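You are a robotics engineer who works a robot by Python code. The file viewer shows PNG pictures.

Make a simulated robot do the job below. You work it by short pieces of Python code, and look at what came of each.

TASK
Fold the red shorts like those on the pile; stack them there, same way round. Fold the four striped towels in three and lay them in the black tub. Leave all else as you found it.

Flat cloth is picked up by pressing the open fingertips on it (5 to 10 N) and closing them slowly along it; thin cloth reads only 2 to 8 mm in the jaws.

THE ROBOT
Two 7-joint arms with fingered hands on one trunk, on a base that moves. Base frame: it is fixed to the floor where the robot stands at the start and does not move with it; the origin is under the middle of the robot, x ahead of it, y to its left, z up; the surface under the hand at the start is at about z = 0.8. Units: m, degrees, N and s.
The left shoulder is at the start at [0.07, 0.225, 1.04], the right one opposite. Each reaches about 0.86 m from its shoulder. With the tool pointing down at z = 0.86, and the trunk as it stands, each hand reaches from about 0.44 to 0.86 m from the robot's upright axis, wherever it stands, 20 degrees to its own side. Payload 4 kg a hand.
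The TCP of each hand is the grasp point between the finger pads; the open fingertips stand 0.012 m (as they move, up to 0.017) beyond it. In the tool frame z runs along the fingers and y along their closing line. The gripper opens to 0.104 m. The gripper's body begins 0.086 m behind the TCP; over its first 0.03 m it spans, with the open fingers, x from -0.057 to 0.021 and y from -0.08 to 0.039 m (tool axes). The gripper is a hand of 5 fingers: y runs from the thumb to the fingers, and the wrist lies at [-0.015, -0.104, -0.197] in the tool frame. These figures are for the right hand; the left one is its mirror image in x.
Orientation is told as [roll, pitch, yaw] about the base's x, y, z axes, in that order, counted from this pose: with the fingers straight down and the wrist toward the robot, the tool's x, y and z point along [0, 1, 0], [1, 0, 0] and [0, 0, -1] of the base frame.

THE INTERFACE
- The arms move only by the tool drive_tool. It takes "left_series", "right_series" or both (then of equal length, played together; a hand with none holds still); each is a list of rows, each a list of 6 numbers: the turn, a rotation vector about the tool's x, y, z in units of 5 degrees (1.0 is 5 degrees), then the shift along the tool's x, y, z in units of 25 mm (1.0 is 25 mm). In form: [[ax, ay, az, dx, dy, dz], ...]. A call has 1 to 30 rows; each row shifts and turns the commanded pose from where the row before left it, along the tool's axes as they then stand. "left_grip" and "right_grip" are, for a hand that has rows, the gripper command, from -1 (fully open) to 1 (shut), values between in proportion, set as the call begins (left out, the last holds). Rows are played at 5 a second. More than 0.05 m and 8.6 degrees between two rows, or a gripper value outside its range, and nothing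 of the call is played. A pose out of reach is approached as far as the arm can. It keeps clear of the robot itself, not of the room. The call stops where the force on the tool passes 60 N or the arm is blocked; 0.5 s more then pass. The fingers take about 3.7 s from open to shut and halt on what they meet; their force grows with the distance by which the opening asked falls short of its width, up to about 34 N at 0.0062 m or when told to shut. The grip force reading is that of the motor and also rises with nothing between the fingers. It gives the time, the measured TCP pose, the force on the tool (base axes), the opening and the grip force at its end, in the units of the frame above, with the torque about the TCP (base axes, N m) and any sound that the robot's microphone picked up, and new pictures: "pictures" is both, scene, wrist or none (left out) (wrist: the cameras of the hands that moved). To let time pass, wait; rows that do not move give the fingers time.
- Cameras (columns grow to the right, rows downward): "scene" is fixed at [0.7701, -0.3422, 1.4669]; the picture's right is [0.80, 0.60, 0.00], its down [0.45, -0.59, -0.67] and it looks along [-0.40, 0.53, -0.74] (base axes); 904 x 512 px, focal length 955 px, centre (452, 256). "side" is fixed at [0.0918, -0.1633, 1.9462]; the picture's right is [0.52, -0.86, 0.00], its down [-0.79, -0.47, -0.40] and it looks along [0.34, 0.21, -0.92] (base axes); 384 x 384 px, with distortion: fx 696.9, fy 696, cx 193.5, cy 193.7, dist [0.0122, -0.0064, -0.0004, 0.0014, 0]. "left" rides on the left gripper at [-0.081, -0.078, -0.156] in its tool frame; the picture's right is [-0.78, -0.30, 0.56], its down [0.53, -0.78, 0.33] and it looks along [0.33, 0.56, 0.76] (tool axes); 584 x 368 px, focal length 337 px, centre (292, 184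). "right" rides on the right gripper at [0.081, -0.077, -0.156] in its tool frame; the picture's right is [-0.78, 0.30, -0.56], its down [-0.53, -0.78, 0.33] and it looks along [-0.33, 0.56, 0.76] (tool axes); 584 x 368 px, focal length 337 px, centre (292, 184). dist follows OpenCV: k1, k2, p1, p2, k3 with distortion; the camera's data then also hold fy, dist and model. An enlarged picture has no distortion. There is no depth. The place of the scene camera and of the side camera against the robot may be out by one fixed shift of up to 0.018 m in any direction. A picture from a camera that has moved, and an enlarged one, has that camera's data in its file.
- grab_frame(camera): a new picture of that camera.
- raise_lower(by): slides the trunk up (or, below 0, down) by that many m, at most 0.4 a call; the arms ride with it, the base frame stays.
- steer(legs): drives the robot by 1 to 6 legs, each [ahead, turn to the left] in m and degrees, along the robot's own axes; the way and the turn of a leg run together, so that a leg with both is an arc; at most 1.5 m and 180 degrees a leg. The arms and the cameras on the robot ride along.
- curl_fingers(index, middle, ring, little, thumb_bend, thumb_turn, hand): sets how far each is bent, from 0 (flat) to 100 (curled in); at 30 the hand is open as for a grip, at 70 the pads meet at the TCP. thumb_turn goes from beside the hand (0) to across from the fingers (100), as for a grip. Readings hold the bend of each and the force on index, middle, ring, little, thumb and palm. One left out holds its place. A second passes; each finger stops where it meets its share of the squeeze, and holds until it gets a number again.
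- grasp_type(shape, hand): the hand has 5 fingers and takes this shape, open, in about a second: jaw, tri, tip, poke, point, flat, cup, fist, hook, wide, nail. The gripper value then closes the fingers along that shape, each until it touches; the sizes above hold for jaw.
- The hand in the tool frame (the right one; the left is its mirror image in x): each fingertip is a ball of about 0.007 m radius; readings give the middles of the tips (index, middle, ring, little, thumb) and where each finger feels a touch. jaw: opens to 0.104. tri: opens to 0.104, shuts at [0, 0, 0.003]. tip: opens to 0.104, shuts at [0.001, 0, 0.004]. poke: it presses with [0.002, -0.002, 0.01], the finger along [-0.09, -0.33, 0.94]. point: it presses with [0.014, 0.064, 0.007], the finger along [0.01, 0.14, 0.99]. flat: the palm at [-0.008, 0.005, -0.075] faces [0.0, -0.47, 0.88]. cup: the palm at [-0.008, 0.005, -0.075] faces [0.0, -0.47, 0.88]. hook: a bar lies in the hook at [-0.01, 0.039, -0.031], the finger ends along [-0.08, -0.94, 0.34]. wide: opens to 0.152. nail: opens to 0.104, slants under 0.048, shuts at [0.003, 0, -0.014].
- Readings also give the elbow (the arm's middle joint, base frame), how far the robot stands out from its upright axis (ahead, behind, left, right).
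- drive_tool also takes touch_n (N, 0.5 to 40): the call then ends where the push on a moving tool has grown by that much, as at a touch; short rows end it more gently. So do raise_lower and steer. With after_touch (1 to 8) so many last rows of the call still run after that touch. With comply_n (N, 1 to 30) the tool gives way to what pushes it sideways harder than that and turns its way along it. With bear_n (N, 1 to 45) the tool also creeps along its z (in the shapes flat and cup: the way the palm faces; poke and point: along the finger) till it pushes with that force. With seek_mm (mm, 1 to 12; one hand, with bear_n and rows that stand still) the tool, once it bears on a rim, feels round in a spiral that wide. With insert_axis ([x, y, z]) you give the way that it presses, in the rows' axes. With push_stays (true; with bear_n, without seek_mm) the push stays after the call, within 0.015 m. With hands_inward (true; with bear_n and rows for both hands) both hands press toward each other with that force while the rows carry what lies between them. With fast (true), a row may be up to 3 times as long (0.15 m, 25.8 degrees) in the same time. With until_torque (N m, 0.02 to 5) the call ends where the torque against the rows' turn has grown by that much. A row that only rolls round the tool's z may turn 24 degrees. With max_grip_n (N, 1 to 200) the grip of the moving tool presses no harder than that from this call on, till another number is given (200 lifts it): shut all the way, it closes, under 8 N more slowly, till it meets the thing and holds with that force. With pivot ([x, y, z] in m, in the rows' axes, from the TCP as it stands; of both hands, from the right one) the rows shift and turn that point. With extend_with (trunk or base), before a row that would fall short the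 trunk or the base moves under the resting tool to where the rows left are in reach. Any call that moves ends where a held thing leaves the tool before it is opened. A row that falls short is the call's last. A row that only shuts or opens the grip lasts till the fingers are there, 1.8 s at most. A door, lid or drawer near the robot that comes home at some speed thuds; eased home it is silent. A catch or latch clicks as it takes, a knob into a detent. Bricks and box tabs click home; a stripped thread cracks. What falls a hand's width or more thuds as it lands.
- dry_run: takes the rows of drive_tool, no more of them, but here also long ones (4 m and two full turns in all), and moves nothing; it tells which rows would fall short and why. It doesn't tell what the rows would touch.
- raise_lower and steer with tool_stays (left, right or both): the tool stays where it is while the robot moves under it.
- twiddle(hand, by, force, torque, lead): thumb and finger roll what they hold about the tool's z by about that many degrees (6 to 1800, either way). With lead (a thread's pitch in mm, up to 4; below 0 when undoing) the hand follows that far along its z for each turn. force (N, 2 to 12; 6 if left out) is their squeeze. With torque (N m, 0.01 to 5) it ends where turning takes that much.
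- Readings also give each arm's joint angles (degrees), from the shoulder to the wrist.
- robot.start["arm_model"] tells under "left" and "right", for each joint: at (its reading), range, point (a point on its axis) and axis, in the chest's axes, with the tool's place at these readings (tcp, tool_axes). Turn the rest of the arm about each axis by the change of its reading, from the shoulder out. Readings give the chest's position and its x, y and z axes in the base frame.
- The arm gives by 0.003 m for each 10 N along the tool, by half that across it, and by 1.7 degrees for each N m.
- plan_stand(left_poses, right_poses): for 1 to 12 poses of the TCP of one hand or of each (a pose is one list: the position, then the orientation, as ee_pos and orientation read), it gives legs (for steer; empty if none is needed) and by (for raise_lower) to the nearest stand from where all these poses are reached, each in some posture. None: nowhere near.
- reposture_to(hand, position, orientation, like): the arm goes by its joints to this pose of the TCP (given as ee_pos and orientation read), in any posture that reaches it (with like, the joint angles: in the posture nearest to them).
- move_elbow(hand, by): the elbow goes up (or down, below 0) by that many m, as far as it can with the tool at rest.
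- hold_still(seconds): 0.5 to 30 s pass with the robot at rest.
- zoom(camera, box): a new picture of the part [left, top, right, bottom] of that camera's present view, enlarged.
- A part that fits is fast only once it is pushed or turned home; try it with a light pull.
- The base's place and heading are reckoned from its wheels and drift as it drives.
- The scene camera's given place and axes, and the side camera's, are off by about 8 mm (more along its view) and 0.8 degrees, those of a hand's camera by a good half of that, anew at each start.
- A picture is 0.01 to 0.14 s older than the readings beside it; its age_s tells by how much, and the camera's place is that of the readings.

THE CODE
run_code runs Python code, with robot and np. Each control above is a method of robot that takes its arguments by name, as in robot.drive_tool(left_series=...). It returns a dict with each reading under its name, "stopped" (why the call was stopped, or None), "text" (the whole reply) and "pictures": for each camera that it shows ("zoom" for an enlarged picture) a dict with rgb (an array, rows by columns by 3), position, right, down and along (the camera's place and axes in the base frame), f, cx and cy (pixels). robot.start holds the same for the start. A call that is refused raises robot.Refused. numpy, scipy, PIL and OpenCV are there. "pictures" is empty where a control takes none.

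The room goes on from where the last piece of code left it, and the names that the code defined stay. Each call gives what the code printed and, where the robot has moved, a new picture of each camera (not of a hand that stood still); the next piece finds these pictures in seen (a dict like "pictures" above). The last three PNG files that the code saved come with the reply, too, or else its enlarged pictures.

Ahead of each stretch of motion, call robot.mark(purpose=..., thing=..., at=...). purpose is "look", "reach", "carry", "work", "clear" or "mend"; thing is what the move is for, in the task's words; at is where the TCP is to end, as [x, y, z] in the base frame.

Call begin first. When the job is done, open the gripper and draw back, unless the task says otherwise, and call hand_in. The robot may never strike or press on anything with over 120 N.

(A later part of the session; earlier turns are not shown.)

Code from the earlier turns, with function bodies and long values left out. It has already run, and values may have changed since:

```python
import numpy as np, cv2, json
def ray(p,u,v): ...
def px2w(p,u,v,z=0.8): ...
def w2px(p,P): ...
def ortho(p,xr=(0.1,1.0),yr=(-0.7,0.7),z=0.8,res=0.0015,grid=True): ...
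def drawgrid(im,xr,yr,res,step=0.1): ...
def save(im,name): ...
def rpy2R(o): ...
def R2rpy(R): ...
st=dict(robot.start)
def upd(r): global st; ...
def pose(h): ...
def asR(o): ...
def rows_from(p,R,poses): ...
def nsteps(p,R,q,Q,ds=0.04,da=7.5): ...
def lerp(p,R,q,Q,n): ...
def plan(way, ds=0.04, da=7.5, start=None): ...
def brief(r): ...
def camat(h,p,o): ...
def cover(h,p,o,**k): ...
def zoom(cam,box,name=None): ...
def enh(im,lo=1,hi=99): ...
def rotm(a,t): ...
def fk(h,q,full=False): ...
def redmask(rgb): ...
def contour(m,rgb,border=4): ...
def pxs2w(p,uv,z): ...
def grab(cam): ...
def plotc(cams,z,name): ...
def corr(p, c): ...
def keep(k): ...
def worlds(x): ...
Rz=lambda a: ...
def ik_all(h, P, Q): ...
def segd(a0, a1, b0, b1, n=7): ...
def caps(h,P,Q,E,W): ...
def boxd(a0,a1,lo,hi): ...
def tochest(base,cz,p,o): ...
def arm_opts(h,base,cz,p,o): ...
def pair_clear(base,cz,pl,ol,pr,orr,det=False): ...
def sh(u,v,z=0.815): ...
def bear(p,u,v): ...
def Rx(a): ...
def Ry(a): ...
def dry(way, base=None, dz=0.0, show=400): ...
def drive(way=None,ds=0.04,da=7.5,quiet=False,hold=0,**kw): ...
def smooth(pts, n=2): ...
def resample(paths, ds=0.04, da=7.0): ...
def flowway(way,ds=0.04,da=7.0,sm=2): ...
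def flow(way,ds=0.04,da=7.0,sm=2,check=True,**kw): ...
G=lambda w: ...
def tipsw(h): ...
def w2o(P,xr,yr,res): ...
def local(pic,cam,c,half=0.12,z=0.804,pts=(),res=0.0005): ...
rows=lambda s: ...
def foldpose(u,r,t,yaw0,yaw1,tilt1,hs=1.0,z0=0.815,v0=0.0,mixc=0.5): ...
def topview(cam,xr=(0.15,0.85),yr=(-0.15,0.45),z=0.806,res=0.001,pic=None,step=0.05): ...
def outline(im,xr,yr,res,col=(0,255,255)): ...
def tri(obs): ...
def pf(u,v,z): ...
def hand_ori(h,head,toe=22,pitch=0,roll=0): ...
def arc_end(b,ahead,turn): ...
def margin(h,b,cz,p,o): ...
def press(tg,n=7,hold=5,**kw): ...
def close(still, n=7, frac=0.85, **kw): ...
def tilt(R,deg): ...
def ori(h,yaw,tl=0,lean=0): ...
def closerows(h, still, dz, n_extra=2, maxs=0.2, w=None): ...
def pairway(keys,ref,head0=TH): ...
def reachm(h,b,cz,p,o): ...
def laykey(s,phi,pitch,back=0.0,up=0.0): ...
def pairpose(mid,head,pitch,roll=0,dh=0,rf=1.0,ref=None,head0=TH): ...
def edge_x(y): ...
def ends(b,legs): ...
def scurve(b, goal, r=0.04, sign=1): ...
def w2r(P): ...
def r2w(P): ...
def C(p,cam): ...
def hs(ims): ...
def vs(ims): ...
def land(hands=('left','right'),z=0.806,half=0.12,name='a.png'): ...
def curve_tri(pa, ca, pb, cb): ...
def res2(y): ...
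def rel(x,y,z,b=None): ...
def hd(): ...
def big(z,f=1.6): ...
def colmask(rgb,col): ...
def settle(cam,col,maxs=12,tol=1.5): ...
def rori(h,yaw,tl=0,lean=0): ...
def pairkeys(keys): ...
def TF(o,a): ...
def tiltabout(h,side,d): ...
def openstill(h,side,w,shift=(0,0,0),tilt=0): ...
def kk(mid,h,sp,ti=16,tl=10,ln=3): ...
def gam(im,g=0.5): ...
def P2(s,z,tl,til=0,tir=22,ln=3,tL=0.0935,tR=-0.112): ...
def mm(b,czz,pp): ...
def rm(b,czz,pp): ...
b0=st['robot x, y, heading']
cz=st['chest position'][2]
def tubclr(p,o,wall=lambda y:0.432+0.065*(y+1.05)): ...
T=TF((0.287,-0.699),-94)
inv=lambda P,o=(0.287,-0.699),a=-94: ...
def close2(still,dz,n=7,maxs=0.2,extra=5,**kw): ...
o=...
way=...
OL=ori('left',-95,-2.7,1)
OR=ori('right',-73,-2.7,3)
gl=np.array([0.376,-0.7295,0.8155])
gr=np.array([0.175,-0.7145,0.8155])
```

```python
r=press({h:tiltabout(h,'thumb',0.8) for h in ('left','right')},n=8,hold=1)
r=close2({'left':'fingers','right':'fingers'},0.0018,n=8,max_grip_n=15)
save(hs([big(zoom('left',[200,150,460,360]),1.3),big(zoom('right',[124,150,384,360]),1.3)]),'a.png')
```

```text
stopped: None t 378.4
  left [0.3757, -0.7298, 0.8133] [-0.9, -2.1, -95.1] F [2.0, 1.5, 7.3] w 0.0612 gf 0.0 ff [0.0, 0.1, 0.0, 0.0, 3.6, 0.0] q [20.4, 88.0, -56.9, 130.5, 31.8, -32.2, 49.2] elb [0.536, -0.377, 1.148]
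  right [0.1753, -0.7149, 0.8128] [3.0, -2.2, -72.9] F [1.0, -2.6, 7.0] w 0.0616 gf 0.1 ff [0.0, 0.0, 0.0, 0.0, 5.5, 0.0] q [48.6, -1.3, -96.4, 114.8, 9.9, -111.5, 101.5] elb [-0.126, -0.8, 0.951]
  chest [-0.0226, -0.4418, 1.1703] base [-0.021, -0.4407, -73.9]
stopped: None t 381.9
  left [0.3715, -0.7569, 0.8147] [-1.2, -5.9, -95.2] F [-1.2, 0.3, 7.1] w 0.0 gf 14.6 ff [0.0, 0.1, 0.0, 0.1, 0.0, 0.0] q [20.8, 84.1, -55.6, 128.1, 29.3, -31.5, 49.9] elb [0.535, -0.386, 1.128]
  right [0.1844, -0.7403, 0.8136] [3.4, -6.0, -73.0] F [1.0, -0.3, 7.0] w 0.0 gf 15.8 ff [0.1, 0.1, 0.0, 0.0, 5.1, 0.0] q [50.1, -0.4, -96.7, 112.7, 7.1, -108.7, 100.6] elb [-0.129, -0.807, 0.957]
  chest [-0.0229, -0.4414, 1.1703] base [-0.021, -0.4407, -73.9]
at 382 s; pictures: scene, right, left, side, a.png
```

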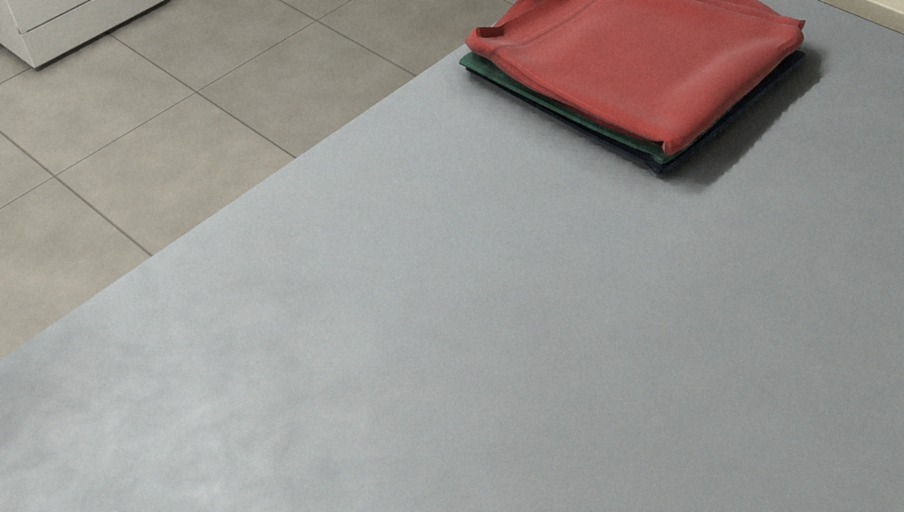

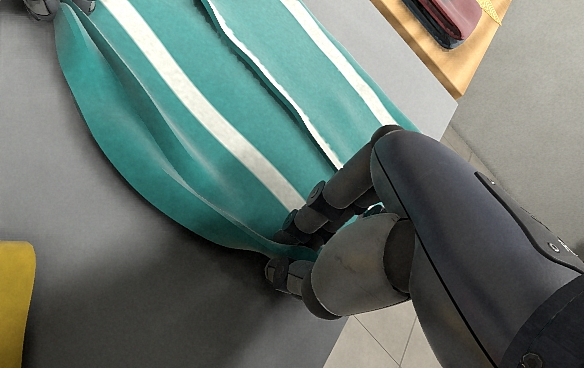

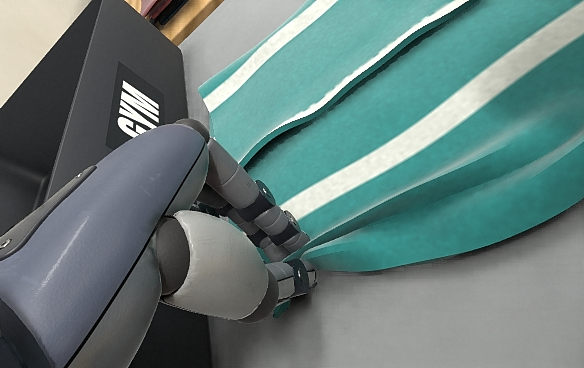

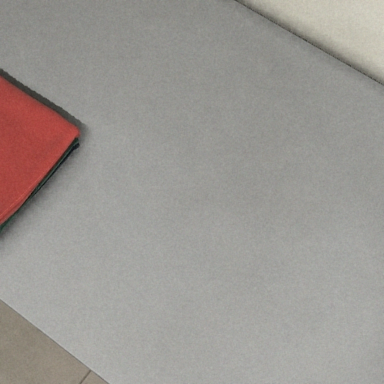

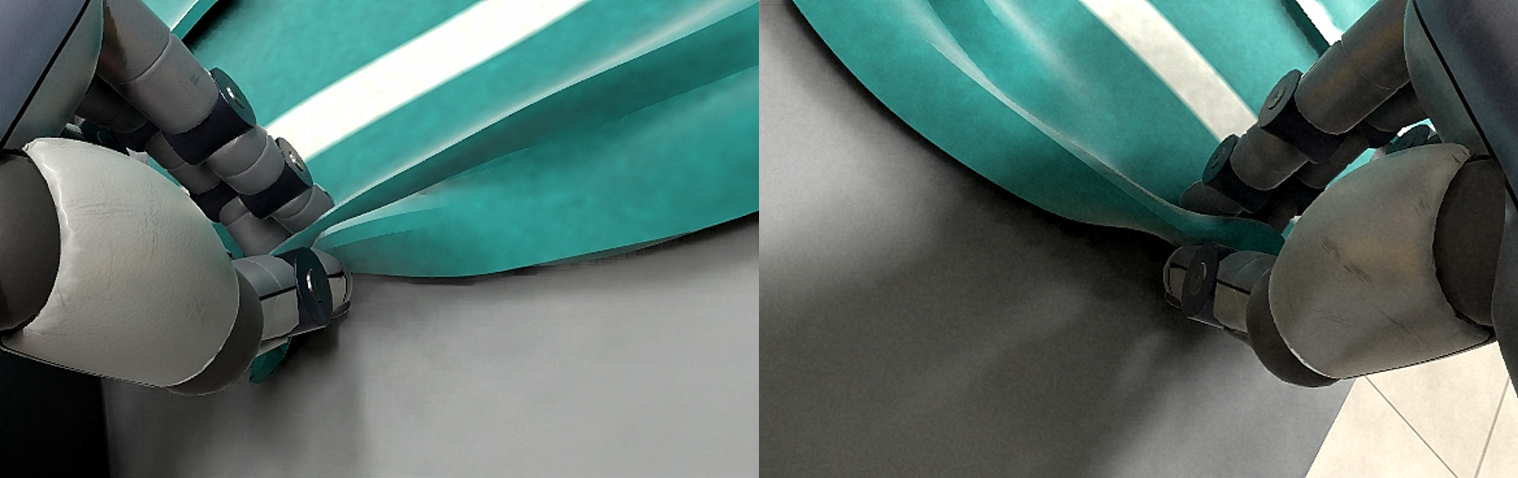

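```python
print(inv(pose('left')[0]),inv(pose('right')[0]))
robot.mark(purpose='work',thing='teal striped towel',at=T(0.22,0,0.834).round(3).tolist())
K=[(0.065,0.86,-4,-96,-73),(0.105,0.897,0,-97,-72),(0.15,0.905,2,-98,-70),(0.175,0.88,4,-99,-68),(0.22,0.835,7,-100,-66)]
way={'left':[(T(s,0.088,z),ori('left',yl,tl,1)) for s,z,tl,yl,yr in K],'right':[(T(s,-0.102,z),ori('right',yr,tl,4)) for s,z,tl,yl,yr in K]}
for l,r_ in zip(way['left'],way['right']): print(tubclr(*l),round(pair_clear(b0,cz,*l,*r_),3))
print(dry(flowway(way)))
r=flow({h:v[:3] for h,v in way.items()},ds=0.02,hold=1)
```

```text
[0.052 0.088 0.815] [ 0.048 -0.099  0.814]
(np.float64(0.019), np.float64(0.098)) 0.023
(np.float64(0.021), np.float64(0.14)) 0.022
(np.float64(0.027), np.float64(0.151)) 0.024
(np.float64(0.018), np.float64(0.13)) 0.026
(np.float64(0.018), np.float64(0.091)) 0.025
every row is in reach
stopped: None t 384.1
  left [0.366, -0.8548, 0.902] [-1.0, 2.4, -97.8] F [-1.0, -0.3, 0.7] w 0.0 gf 14.4 ff [0.0, 0.0, 0.0, 0.0, 0.0, 0.1] q [45.3, 64.9, -48.9, 116.9, 62.0, -64.6, 23.1] elb [0.527, -0.482, 1.07]
  right [0.1743, -0.8429, 0.8999] [3.5, 2.1, -70.2] F [0.7, -0.8, 0.0] w 0.0 gf 14.9 ff [0.0, 0.0, 0.0, 0.0, 0.0, 0.0] q [62.7, 8.6, -78.3, 112.1, 31.0, -102.2, 85.7] elb [-0.168, -0.863, 1.022]
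  chest [-0.0217, -0.4421, 1.1688] base [-0.021, -0.4407, -73.9]
at 384 s; pictures: scene, right, left, side
```

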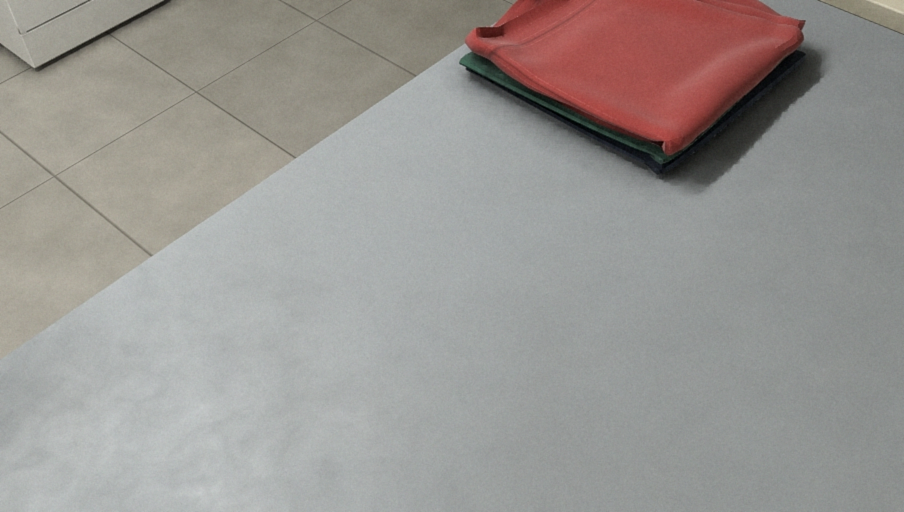

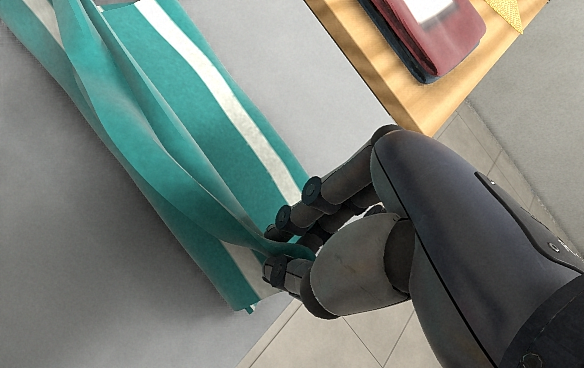

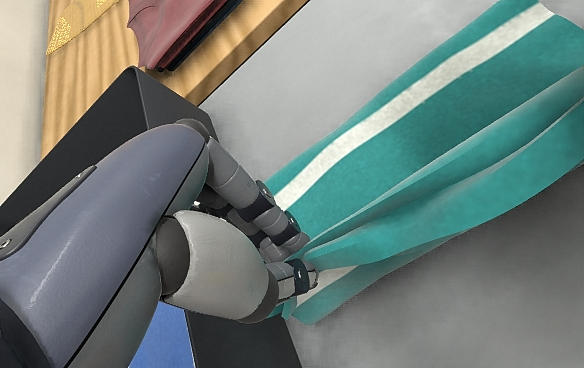

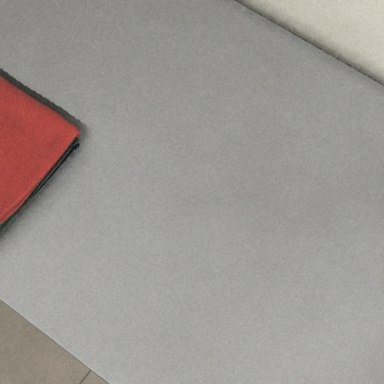

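```python
R_=grab('right'); L=grab('left'); print(inv(px2w(C(R_,'right'),235,310,0.815)),inv(px2w(C(R_,'right'),249,312,0.807)),inv(px2w(C(L,'left'),305,324,0.815)))
r=flow({h:v[3:] for h,v in way.items()},ds=0.018,hold=1)
save(hs([topview('left',(0.05,0.5),(-1.05,-0.7),z=0.812),topview('right',(0.05,0.5),(-1.05,-0.7),z=0.812)]),'b.png')
```

```text
[ 0.131 -0.127  0.815] [ 0.141 -0.138  0.807] [0.136 0.146 0.815]
stopped: None t 386.0
  left [0.3602, -0.9244, 0.8355] [-0.9, 6.9, -100.2] F [-1.3, -0.6, 0.9] w 0.0 gf 14.5 ff [0.0, 0.0, 0.1, 0.0, 0.1, 0.1] q [48.6, 49.0, -54.3, 96.4, 58.7, -65.0, 13.4] elb [0.492, -0.555, 1.027]
  right [0.17, -0.9111, 0.8347] [4.2, 6.9, -66.1] F [0.8, -3.1, -0.3] w 0.0 gf 15.1 ff [0.0, 0.1, 0.1, 0.1, 0.1, 0.0] q [60.1, 13.8, -78.3, 98.0, 34.4, -83.9, 72.7] elb [-0.199, -0.861, 1.011]
  chest [-0.0216, -0.4419, 1.1698] base [-0.021, -0.4407, -73.9]
at 386 s; pictures: scene, right, left, side, b.png
```

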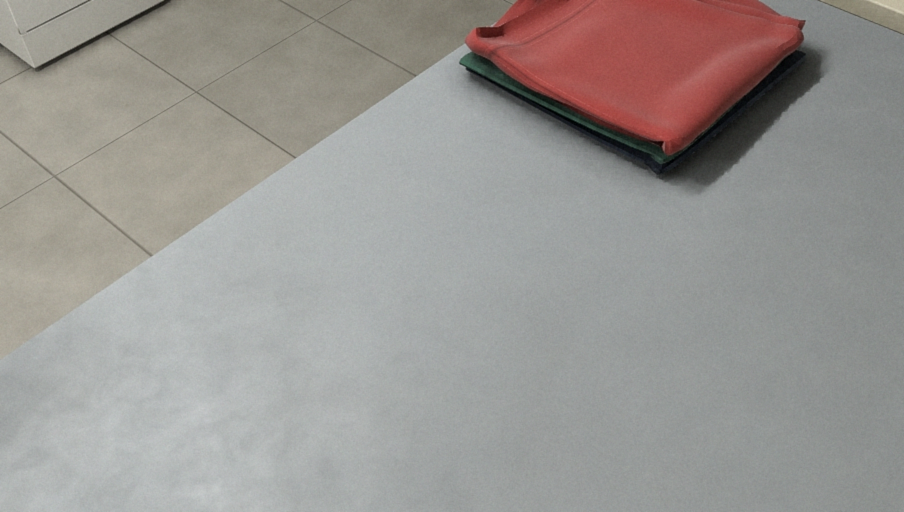

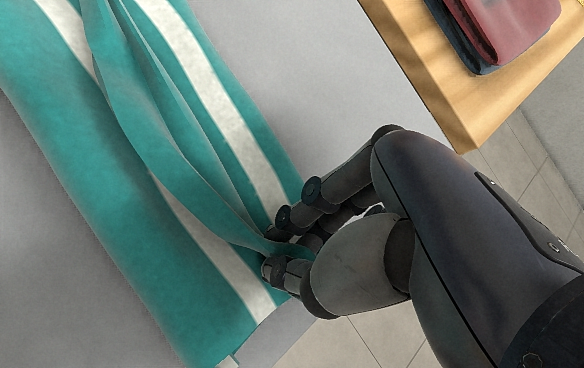

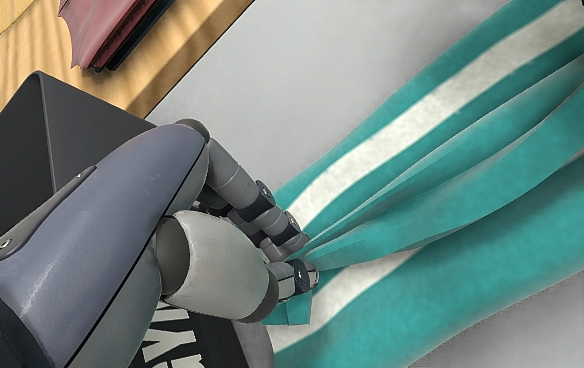

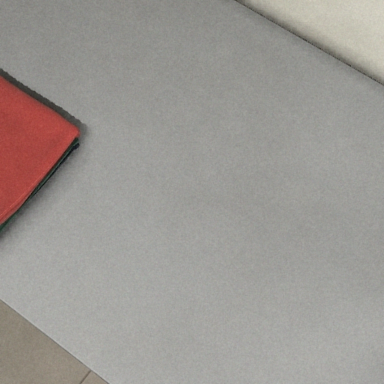

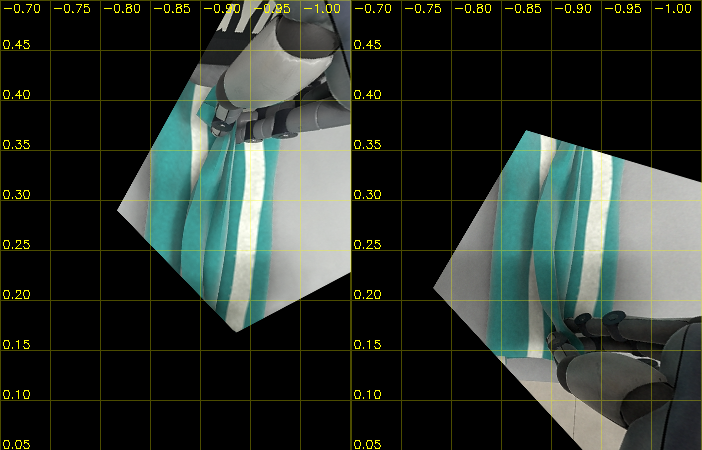

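```python
o={h:openstill(h,'thumb',0.046,(0,0,-0.004),-6) for h in ('left','right')}
print(tubclr(*o['left']),pair_clear(b0,cz,*o['left'],*o['right']))
r=drive({h:[o[h]] for h in o},ds=0.003,hold=1,left_grip=G(0.046),right_grip=G(0.046))
print([inv(t) for t in tipsw('left')],[inv(t) for t in tipsw('right')])
```

```text
(np.float64(0.019), np.float64(0.08)) 0.022794939891622137
stopped: None t 388.1
  left [0.3553, -0.9476, 0.8313] [-0.9, 0.9, -99.7] F [-0.8, 0.9, 1.2] w 0.0454 gf 0.1 ff [0.0, 0.0, 0.1, 0.1, 0.0, 0.0] q [46.7, 47.7, -53.4, 95.2, 55.5, -58.5, 13.8] elb [0.487, -0.556, 1.018]
  right [0.1796, -0.9313, 0.8314] [4.2, 1.1, -66.3] F [-0.8, 1.0, 1.4] w 0.0462 gf 0.1 ff [0.0, 0.0, 0.1, 0.1, 0.1, 0.0] q [59.6, 13.5, -79.5, 96.6, 28.1, -80.4, 73.7] elb [-0.198, -0.859, 1.008]
  chest [-0.0219, -0.4425, 1.1698] base [-0.021, -0.4407, -73.9]
[array([0.272, 0.077, 0.827]), array([0.275, 0.093, 0.827]), array([0.277, 0.109, 0.831]), array([0.28 , 0.124, 0.842]), array([0.212, 0.088, 0.829])] [array([ 0.263, -0.072,  0.827]), array([ 0.271, -0.086,  0.827]), array([ 0.28 , -0.102,  0.829]), array([ 0.288, -0.114,  0.84 ]), array([ 0.211, -0.105,  0.829])]
at 388 s; pictures: scene, right, left, side
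```

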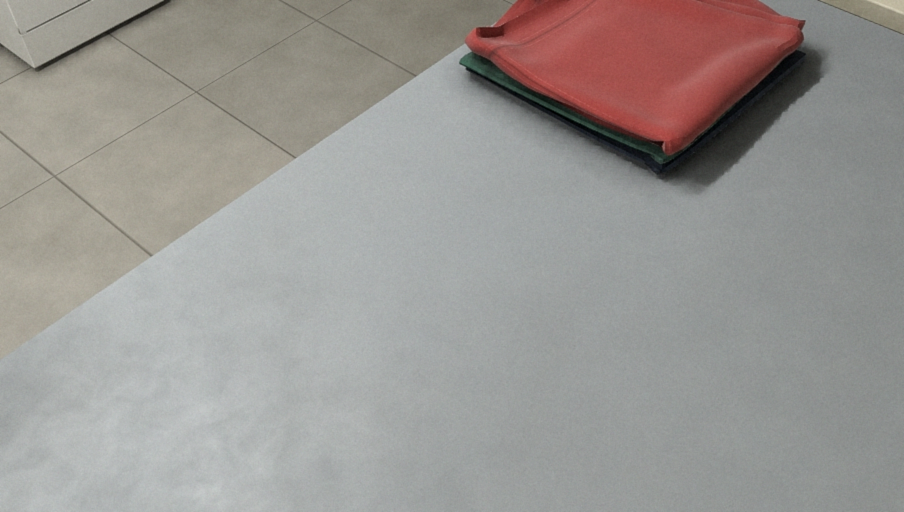

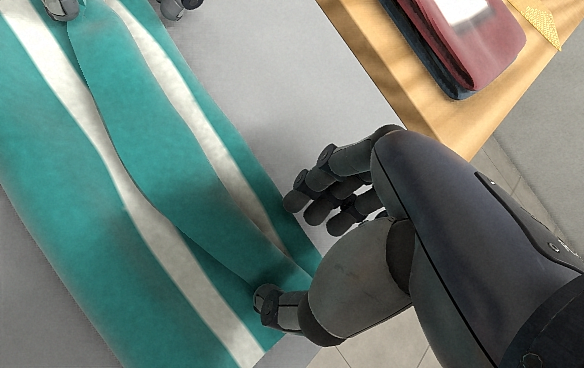

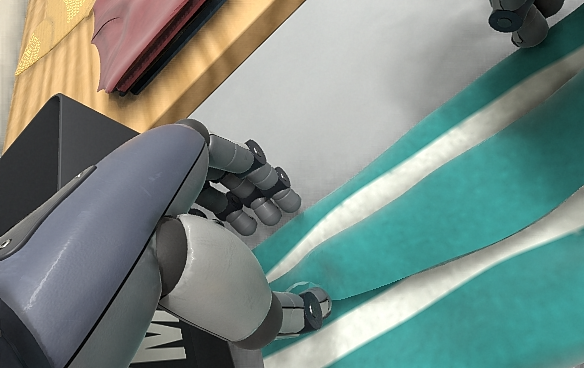

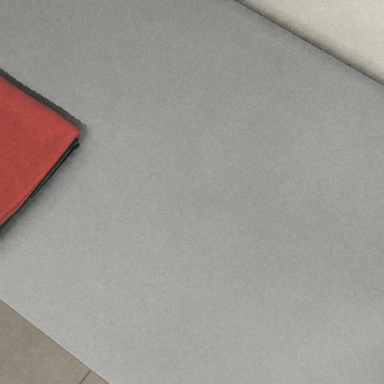

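```python
save(hs([big(zoom('left',[230,220,430,368]),1.3),big(zoom('right',[160,220,360,368]),1.3)]),'a.png')
save(hs([big(zoom('right',[20,0,200,110]),1.3),topview('left',(0.1,0.45),(-1.02,-0.8),z=0.817,res=0.0006),topview('right',(0.1,0.45),(-1.02,-0.8),z=0.817,res=0.0006)]),'b.png')
```

```text
at 388 s; pictures: a.png, b.png
```

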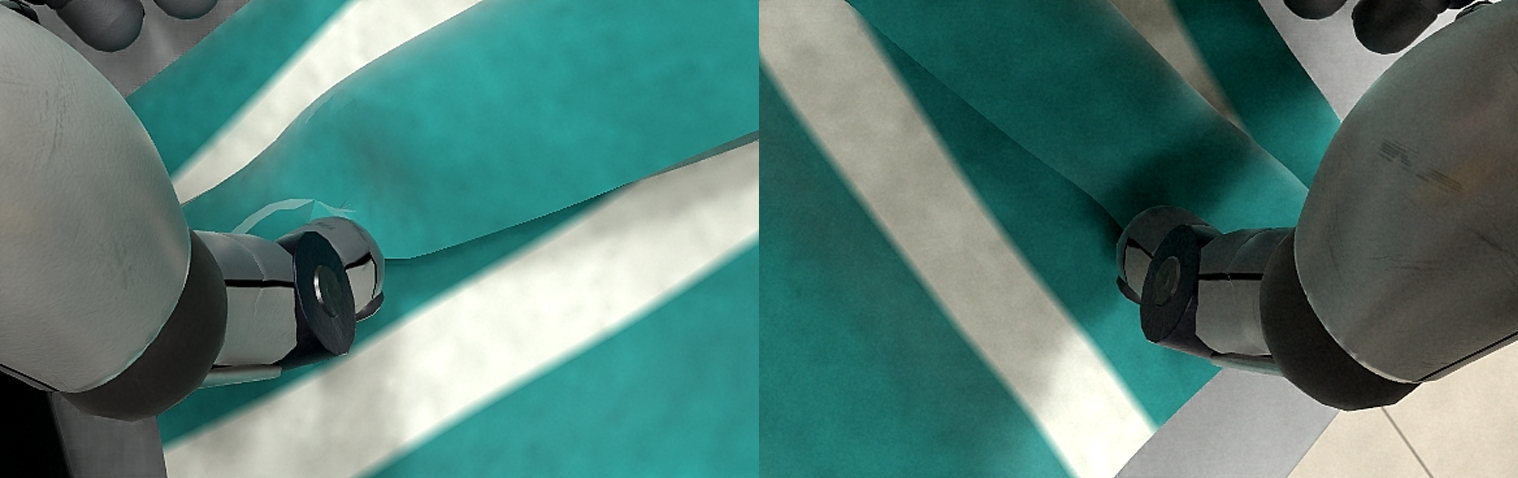

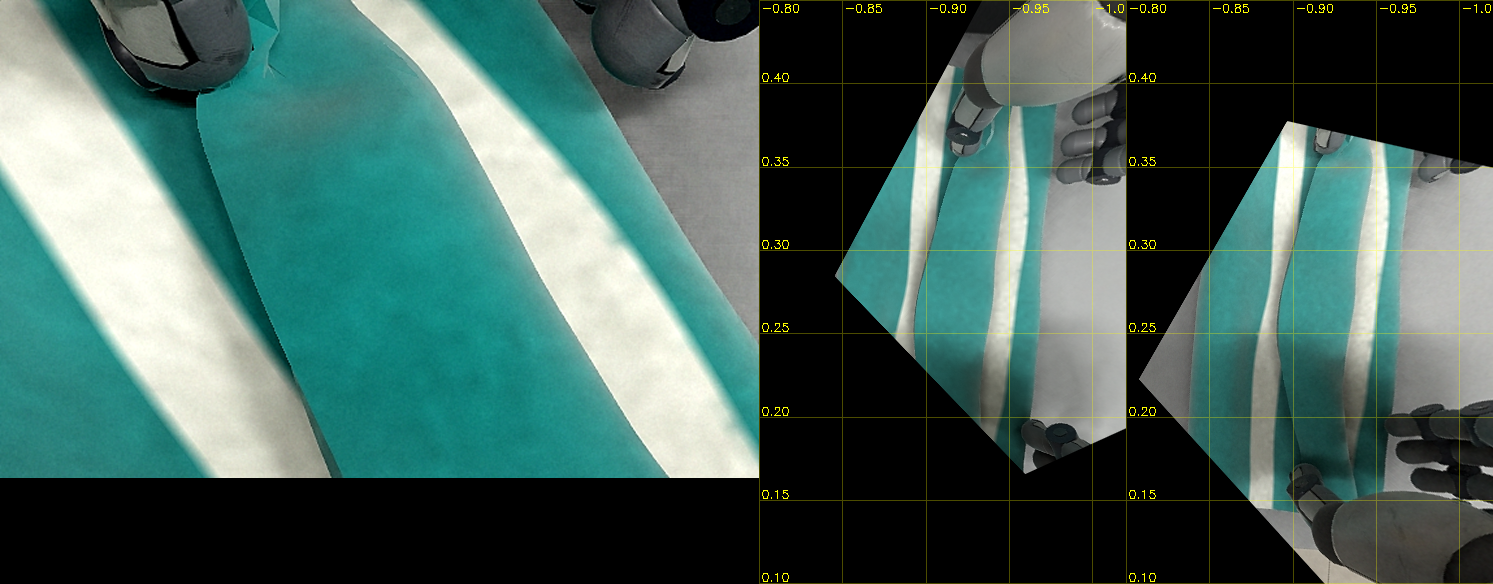

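```python
robot.mark(purpose='work',thing='teal striped towel',at=T(0.3,0,0.826).round(3).tolist())
fw=Rz(-94)@np.array([1,0,0.]); lf=Rz(-94)@np.array([0,1,0.])
pl,Rl=pose('left'); pr,Rr=pose('right')
def sw(p,R,dt): return [(p-fw*0.012+lf*dt*0.5+[0,0,-0.002],R),(p-fw*0.012+lf*dt+[0,0,-0.007],R),(p+fw*0.05+lf*dt+[0,0,-0.007],R)]
way={'left':sw(pl,Rl,-0.002),'right':sw(pr,Rr,0.004)}
print(tubclr(*way['left'][-1]))
r=drive(way,ds=0.012,hold=1)
print([inv(t) for t in tipsw('left')],[inv(t) for t in tipsw('right')])
```

```text
(np.float64(0.022), np.float64(0.074))
stopped: None t 390.5
  left [0.3493, -0.9971, 0.825] [-0.9, 1.0, -99.7] F [-1.5, 0.6, 0.8] w 0.0452 gf 0.1 ff [0.0, 0.1, 0.0, 0.0, 0.0, 0.0] q [50.9, 39.3, -54.3, 83.3, 55.4, -58.3, 9.3] elb [0.4609, -0.6, 1.012]
  right [0.1793, -0.9821, 0.8245] [4.2, 1.1, -66.3] F [0.6, -0.7, 1.3] w 0.0464 gf 0.0 ff [0.0, 0.1, 0.1, 0.1, 0.0, 0.0] q [61.3, 13.5, -78.3, 87.4, 31.0, -73.4, 67.8] elb [-0.197, -0.864, 1.017]
  chest [-0.0218, -0.4423, 1.1699] base [-0.021, -0.4407, -73.9]
[array([0.322, 0.074, 0.821]), array([0.325, 0.09 , 0.821]), array([0.326, 0.106, 0.824]), array([0.33 , 0.122, 0.835]), array([0.262, 0.087, 0.822])] [array([ 0.314, -0.068,  0.82 ]), array([ 0.322, -0.083,  0.82 ]), array([ 0.331, -0.099,  0.822]), array([ 0.338, -0.111,  0.833]), array([ 0.262, -0.102,  0.822])]
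at 390 s; pictures: scene, right, left, side
```

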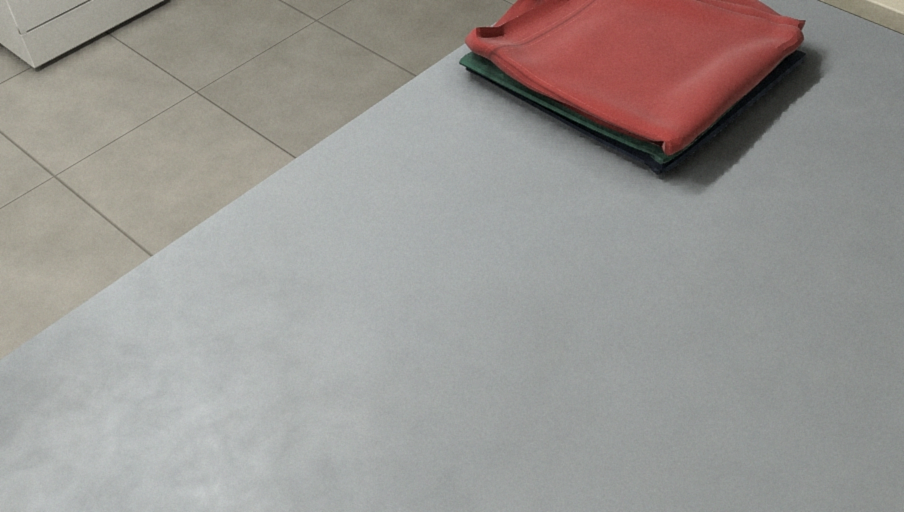

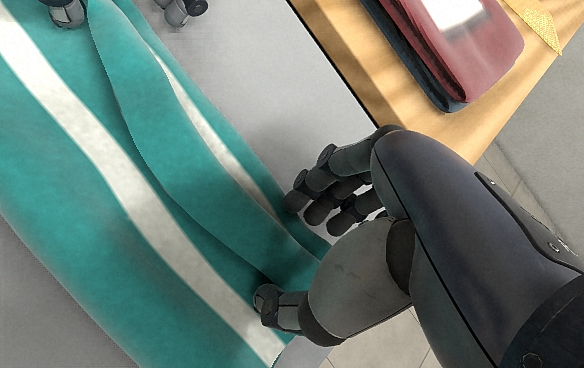

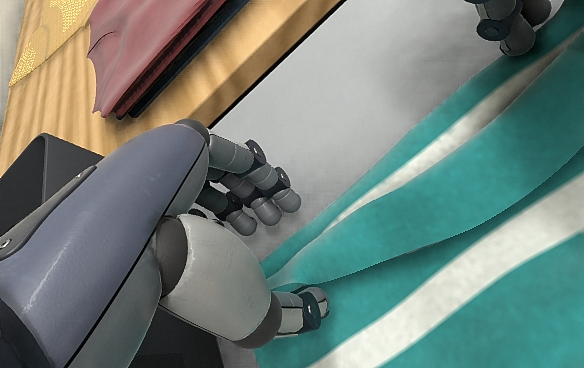

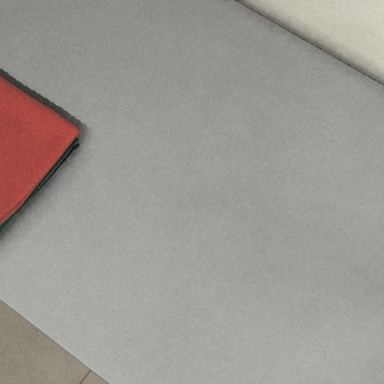

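```python
robot.mark(purpose='mend',thing='teal striped towel',at=T(0.32,0,0.83).round(3).tolist())
pl,Rl=pose('left'); pr,Rr=pose('right')
def sw(p,R): return [(p+[0,0,0.0035],R),(p+fw*0.024+[0,0,0.004],R)]
r=drive({'left':sw(pl,Rl),'right':sw(pr,Rr)},ds=0.008,hold=1)
save(hs([big(zoom('left',[230,220,430,368]),1.3),big(zoom('right',[160,220,360,368]),1.3)]),'a.png')
save(hs([big(zoom('right',[20,0,200,110]),1.3),topview('left',(0.1,0.45),(-1.08,-0.85),z=0.815,res=0.0006),topview('right',(0.1,0.45),(-1.08,-0.85),z=0.815,res=0.0006)]),'b.png')
```

```text
stopped: None t 391.8
  left [0.3475, -1.0219, 0.8289] [-0.9, 1.0, -99.7] F [-0.5, 1.3, 0.7] w 0.0452 gf 0.1 ff [0.1, 0.0, 0.0, 0.1, 0.0, 0.0] q [54.4, 35.8, -55.9, 77.1, 56.6, -57.8, 7.2] elb [0.45, -0.622, 1.018]
  right [0.178, -1.0057, 0.8276] [4.2, 1.2, -66.3] F [-0.2, 0.2, -0.8] w 0.0464 gf 0.1 ff [0.0, 0.0, 0.0, 0.0, 0.0, 0.0] q [62.3, 13.2, -77.2, 83.2, 32.8, -71.1, 64.6] elb [-0.194, -0.866, 1.023]
  chest [-0.0219, -0.4427, 1.1704] base [-0.021, -0.4407, -73.9]
at 392 s; pictures: scene, right, left, side, a.png, b.png
```

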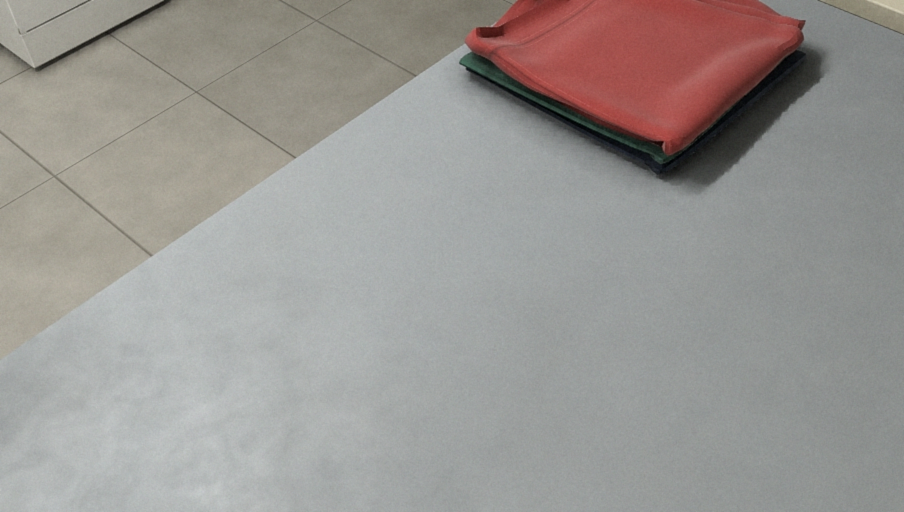

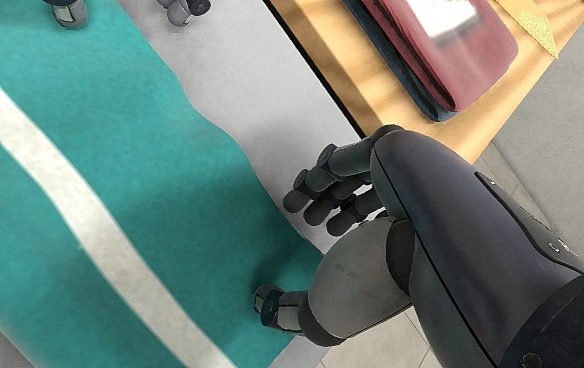

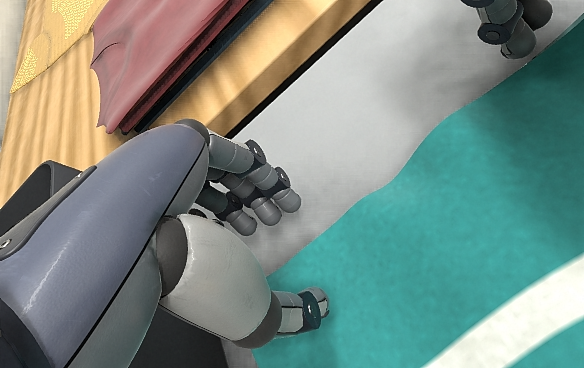

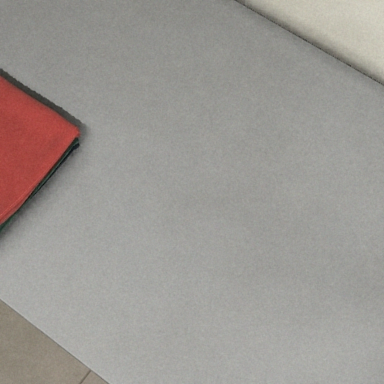

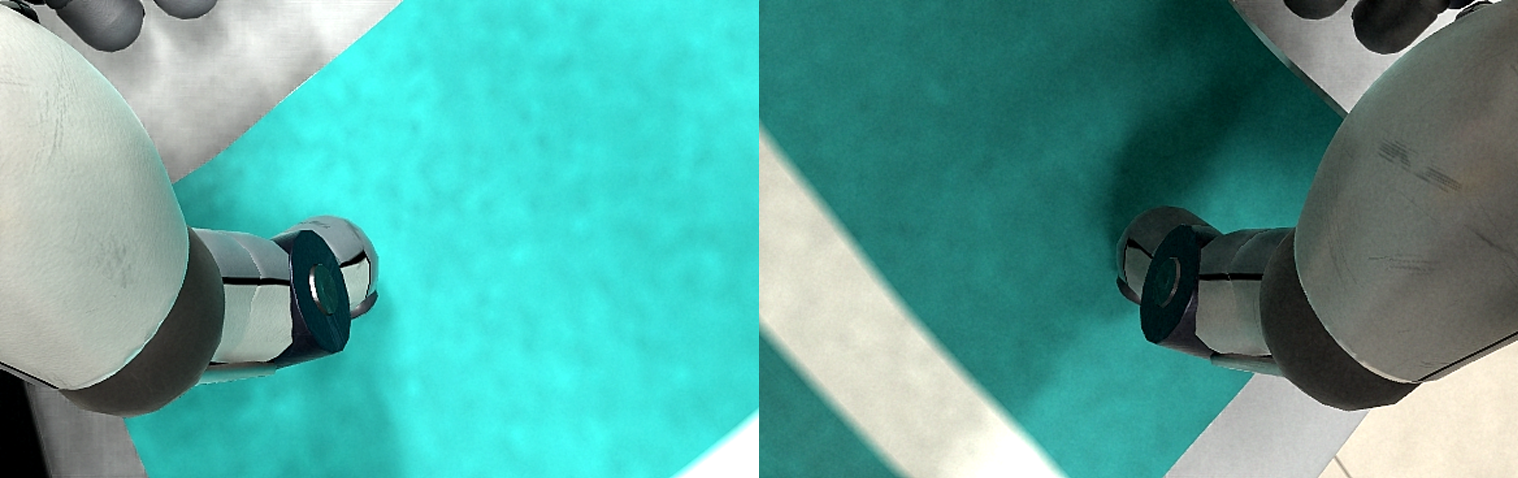

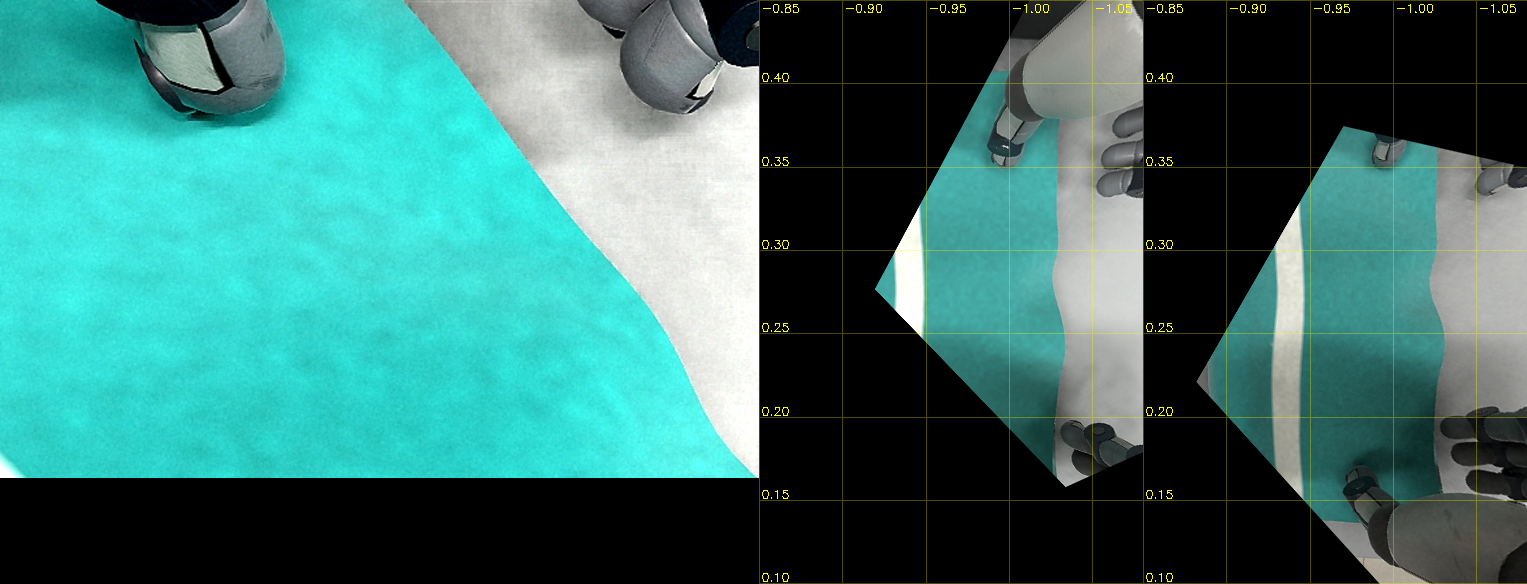

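```python
robot.mark(purpose='reach',thing='teal striped towel',at=[0.265,-1.005,0.816])
OL=ori('left',-99,5.5,1.5); OR=ori('right',-68,5.5,3)
gl=np.array([0.352,-1.008,0.8175]); gr=np.array([0.175,-1.008,0.8175])
print(tubclr(gl,OL),pair_clear(b0,cz,gl,OL,gr,OR),pair_clear(b0,cz,gl+[0.004,0.027,0],ori('left',-99,15,1.5),gr+[-0.01,0.025,0],ori('right',-68,15,3)))
r=drive({'left':[(gl+[0,-0.006,0.018],OL),(gl+[0,0,0.013],OL)],'right':[(gr+[0,0,0.018],OR),(gr+[0,0,0.013],OR)]},ds=0.008,hold=1,left_grip=G(0.06),right_grip=G(0.06))
land(z=0.808,half=0.1)
```

```text
(np.float64(0.019), np.float64(0.074)) 0.007584620382916005 0.00647945702847641
stopped: None t 393.2
  left [0.3527, -1.0078, 0.8299] [-1.6, 5.2, -99.2] F [0.2, -0.1, -0.2] w 0.0585 gf 0.0 ff [0.0, 0.0, 0.0, 0.1, 0.0, 0.0] q [55.3, 36.4, -56.1, 77.1, 58.5, -62.3, 7.4] elb [0.453, -0.622, 1.023]
  right [0.1746, -1.0079, 0.8309] [3.1, 5.3, -68.2] F [-2.4, -0.3, 0.6] w 0.0583 gf 0.0 ff [0.0, 0.0, 0.0, 0.0, 0.0, 0.0] q [63.6, 11.6, -76.1, 80.0, 36.9, -74.4, 62.7] elb [-0.184, -0.868, 1.029]
  chest [-0.0219, -0.4427, 1.1703] base [-0.021, -0.4407, -73.9]
at 393 s; pictures: scene, right, left, side, a.png
```

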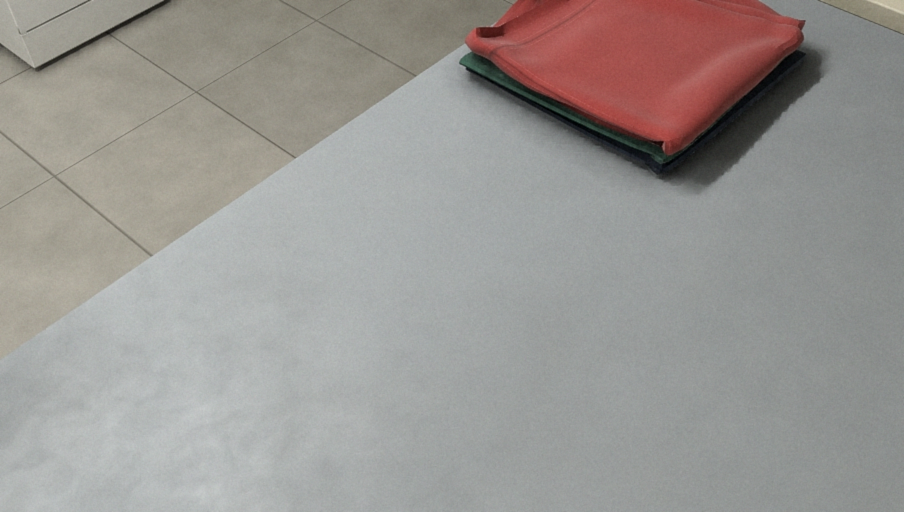

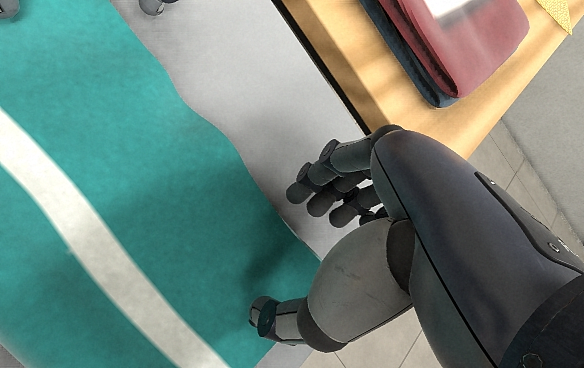

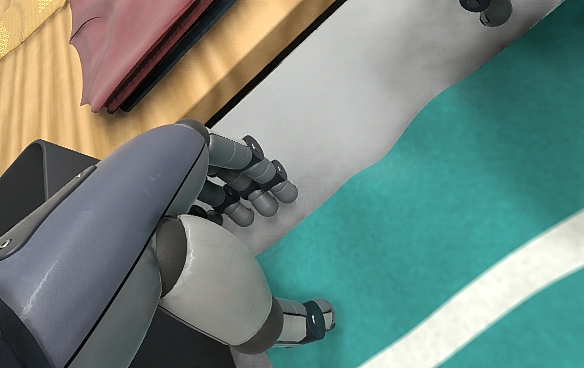

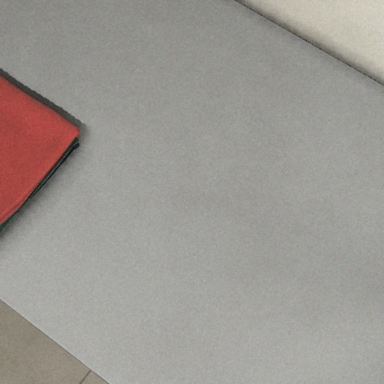

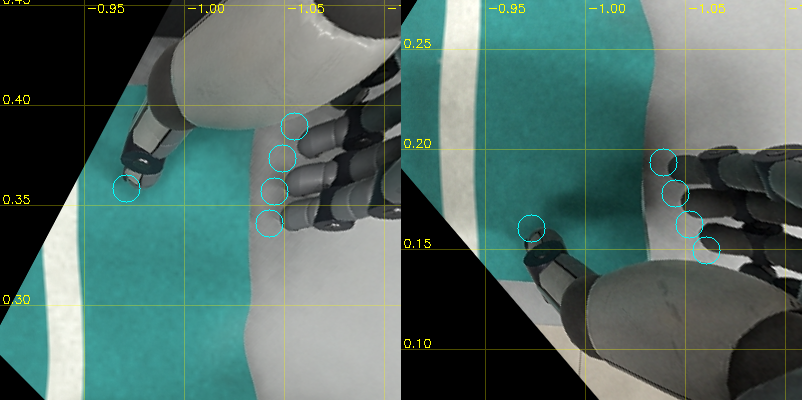

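```python
gl=np.array([0.355,-1.011,0.8175]); gr=np.array([0.175,-1.0115,0.8175])
r=drive({'left':[(gl+[0,0,0.008],OL)],'right':[(gr+[0,0,0.008],OR)]},ds=0.01,quiet=True)
r=press({'left':(gl,OL),'right':(gr,OR)},n=8)
ff=[sum(st[h+'_finger forces'][:3]) for h in ('left','right')]; print(ff, tipsw('left')[:,2].round(4),tipsw('right')[:,2].round(4))
if min(ff)>1.5:
    r=close2({'left':'thumb','right':'thumb'},0.0068,n=8,maxs=0.25,max_grip_n=18)
    save(hs([big(zoom('left',[200,150,460,360]),1.3),big(zoom('right',[124,150,384,360]),1.3)]),'a.png')
```

```text
stopped: None t 395.7
  left [0.3547, -1.0114, 0.815] [-1.5, 5.0, -98.7] F [0.0, 0.2, 7.2] w 0.0597 gf 0.1 ff [0.3, 1.5, 0.1, 0.0, 0.0, 0.0] q [54.4, 35.2, -56.2, 74.4, 57.8, -60.3, 6.5] elb [0.447, -0.625, 1.017]
  right [0.1744, -1.0114, 0.8153] [2.6, 4.9, -68.2] F [0.3, -2.4, 7.0] w 0.0599 gf 0.1 ff [0.0, 3.4, 0.1, 0.0, 0.0, 0.0] q [62.4, 10.9, -76.7, 77.7, 35.4, -72.5, 62.2] elb [-0.181, -0.865, 1.023]
  chest [-0.0227, -0.4411, 1.1703] base [-0.021, -0.4407, -73.9]
[1.9, 3.5] [0.808 0.807 0.811 0.823 0.816] [0.809 0.807 0.811 0.822 0.816]
stopped: None t 399.3
  left [0.3573, -0.9831, 0.8142] [-1.7, 14.5, -99.0] F [-2.8, 0.9, 8.0] w 0.0009 gf 17.6 ff [0.0, 0.1, 0.0, 0.1, 0.1, 0.1] q [56.8, 34.7, -57.8, 73.4, 60.3, -70.2, 6.3] elb [0.447, -0.632, 1.025]
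  right [0.1672, -0.984, 0.8147] [3.4, 14.4, -67.8] F [4.6, -0.2, 7.6] w 0.0 gf 18.3 ff [0.0, 0.1, 0.0, 0.1, 0.0, 0.0] q [62.5, 10.1, -74.4, 76.4, 44.1, -77.9, 58.5] elb [-0.176, -0.8639, 1.024]
  chest [-0.0226, -0.4403, 1.1704] base [-0.021, -0.4407, -73.9]
at 399 s; pictures: scene, right, left, side, a.png
```

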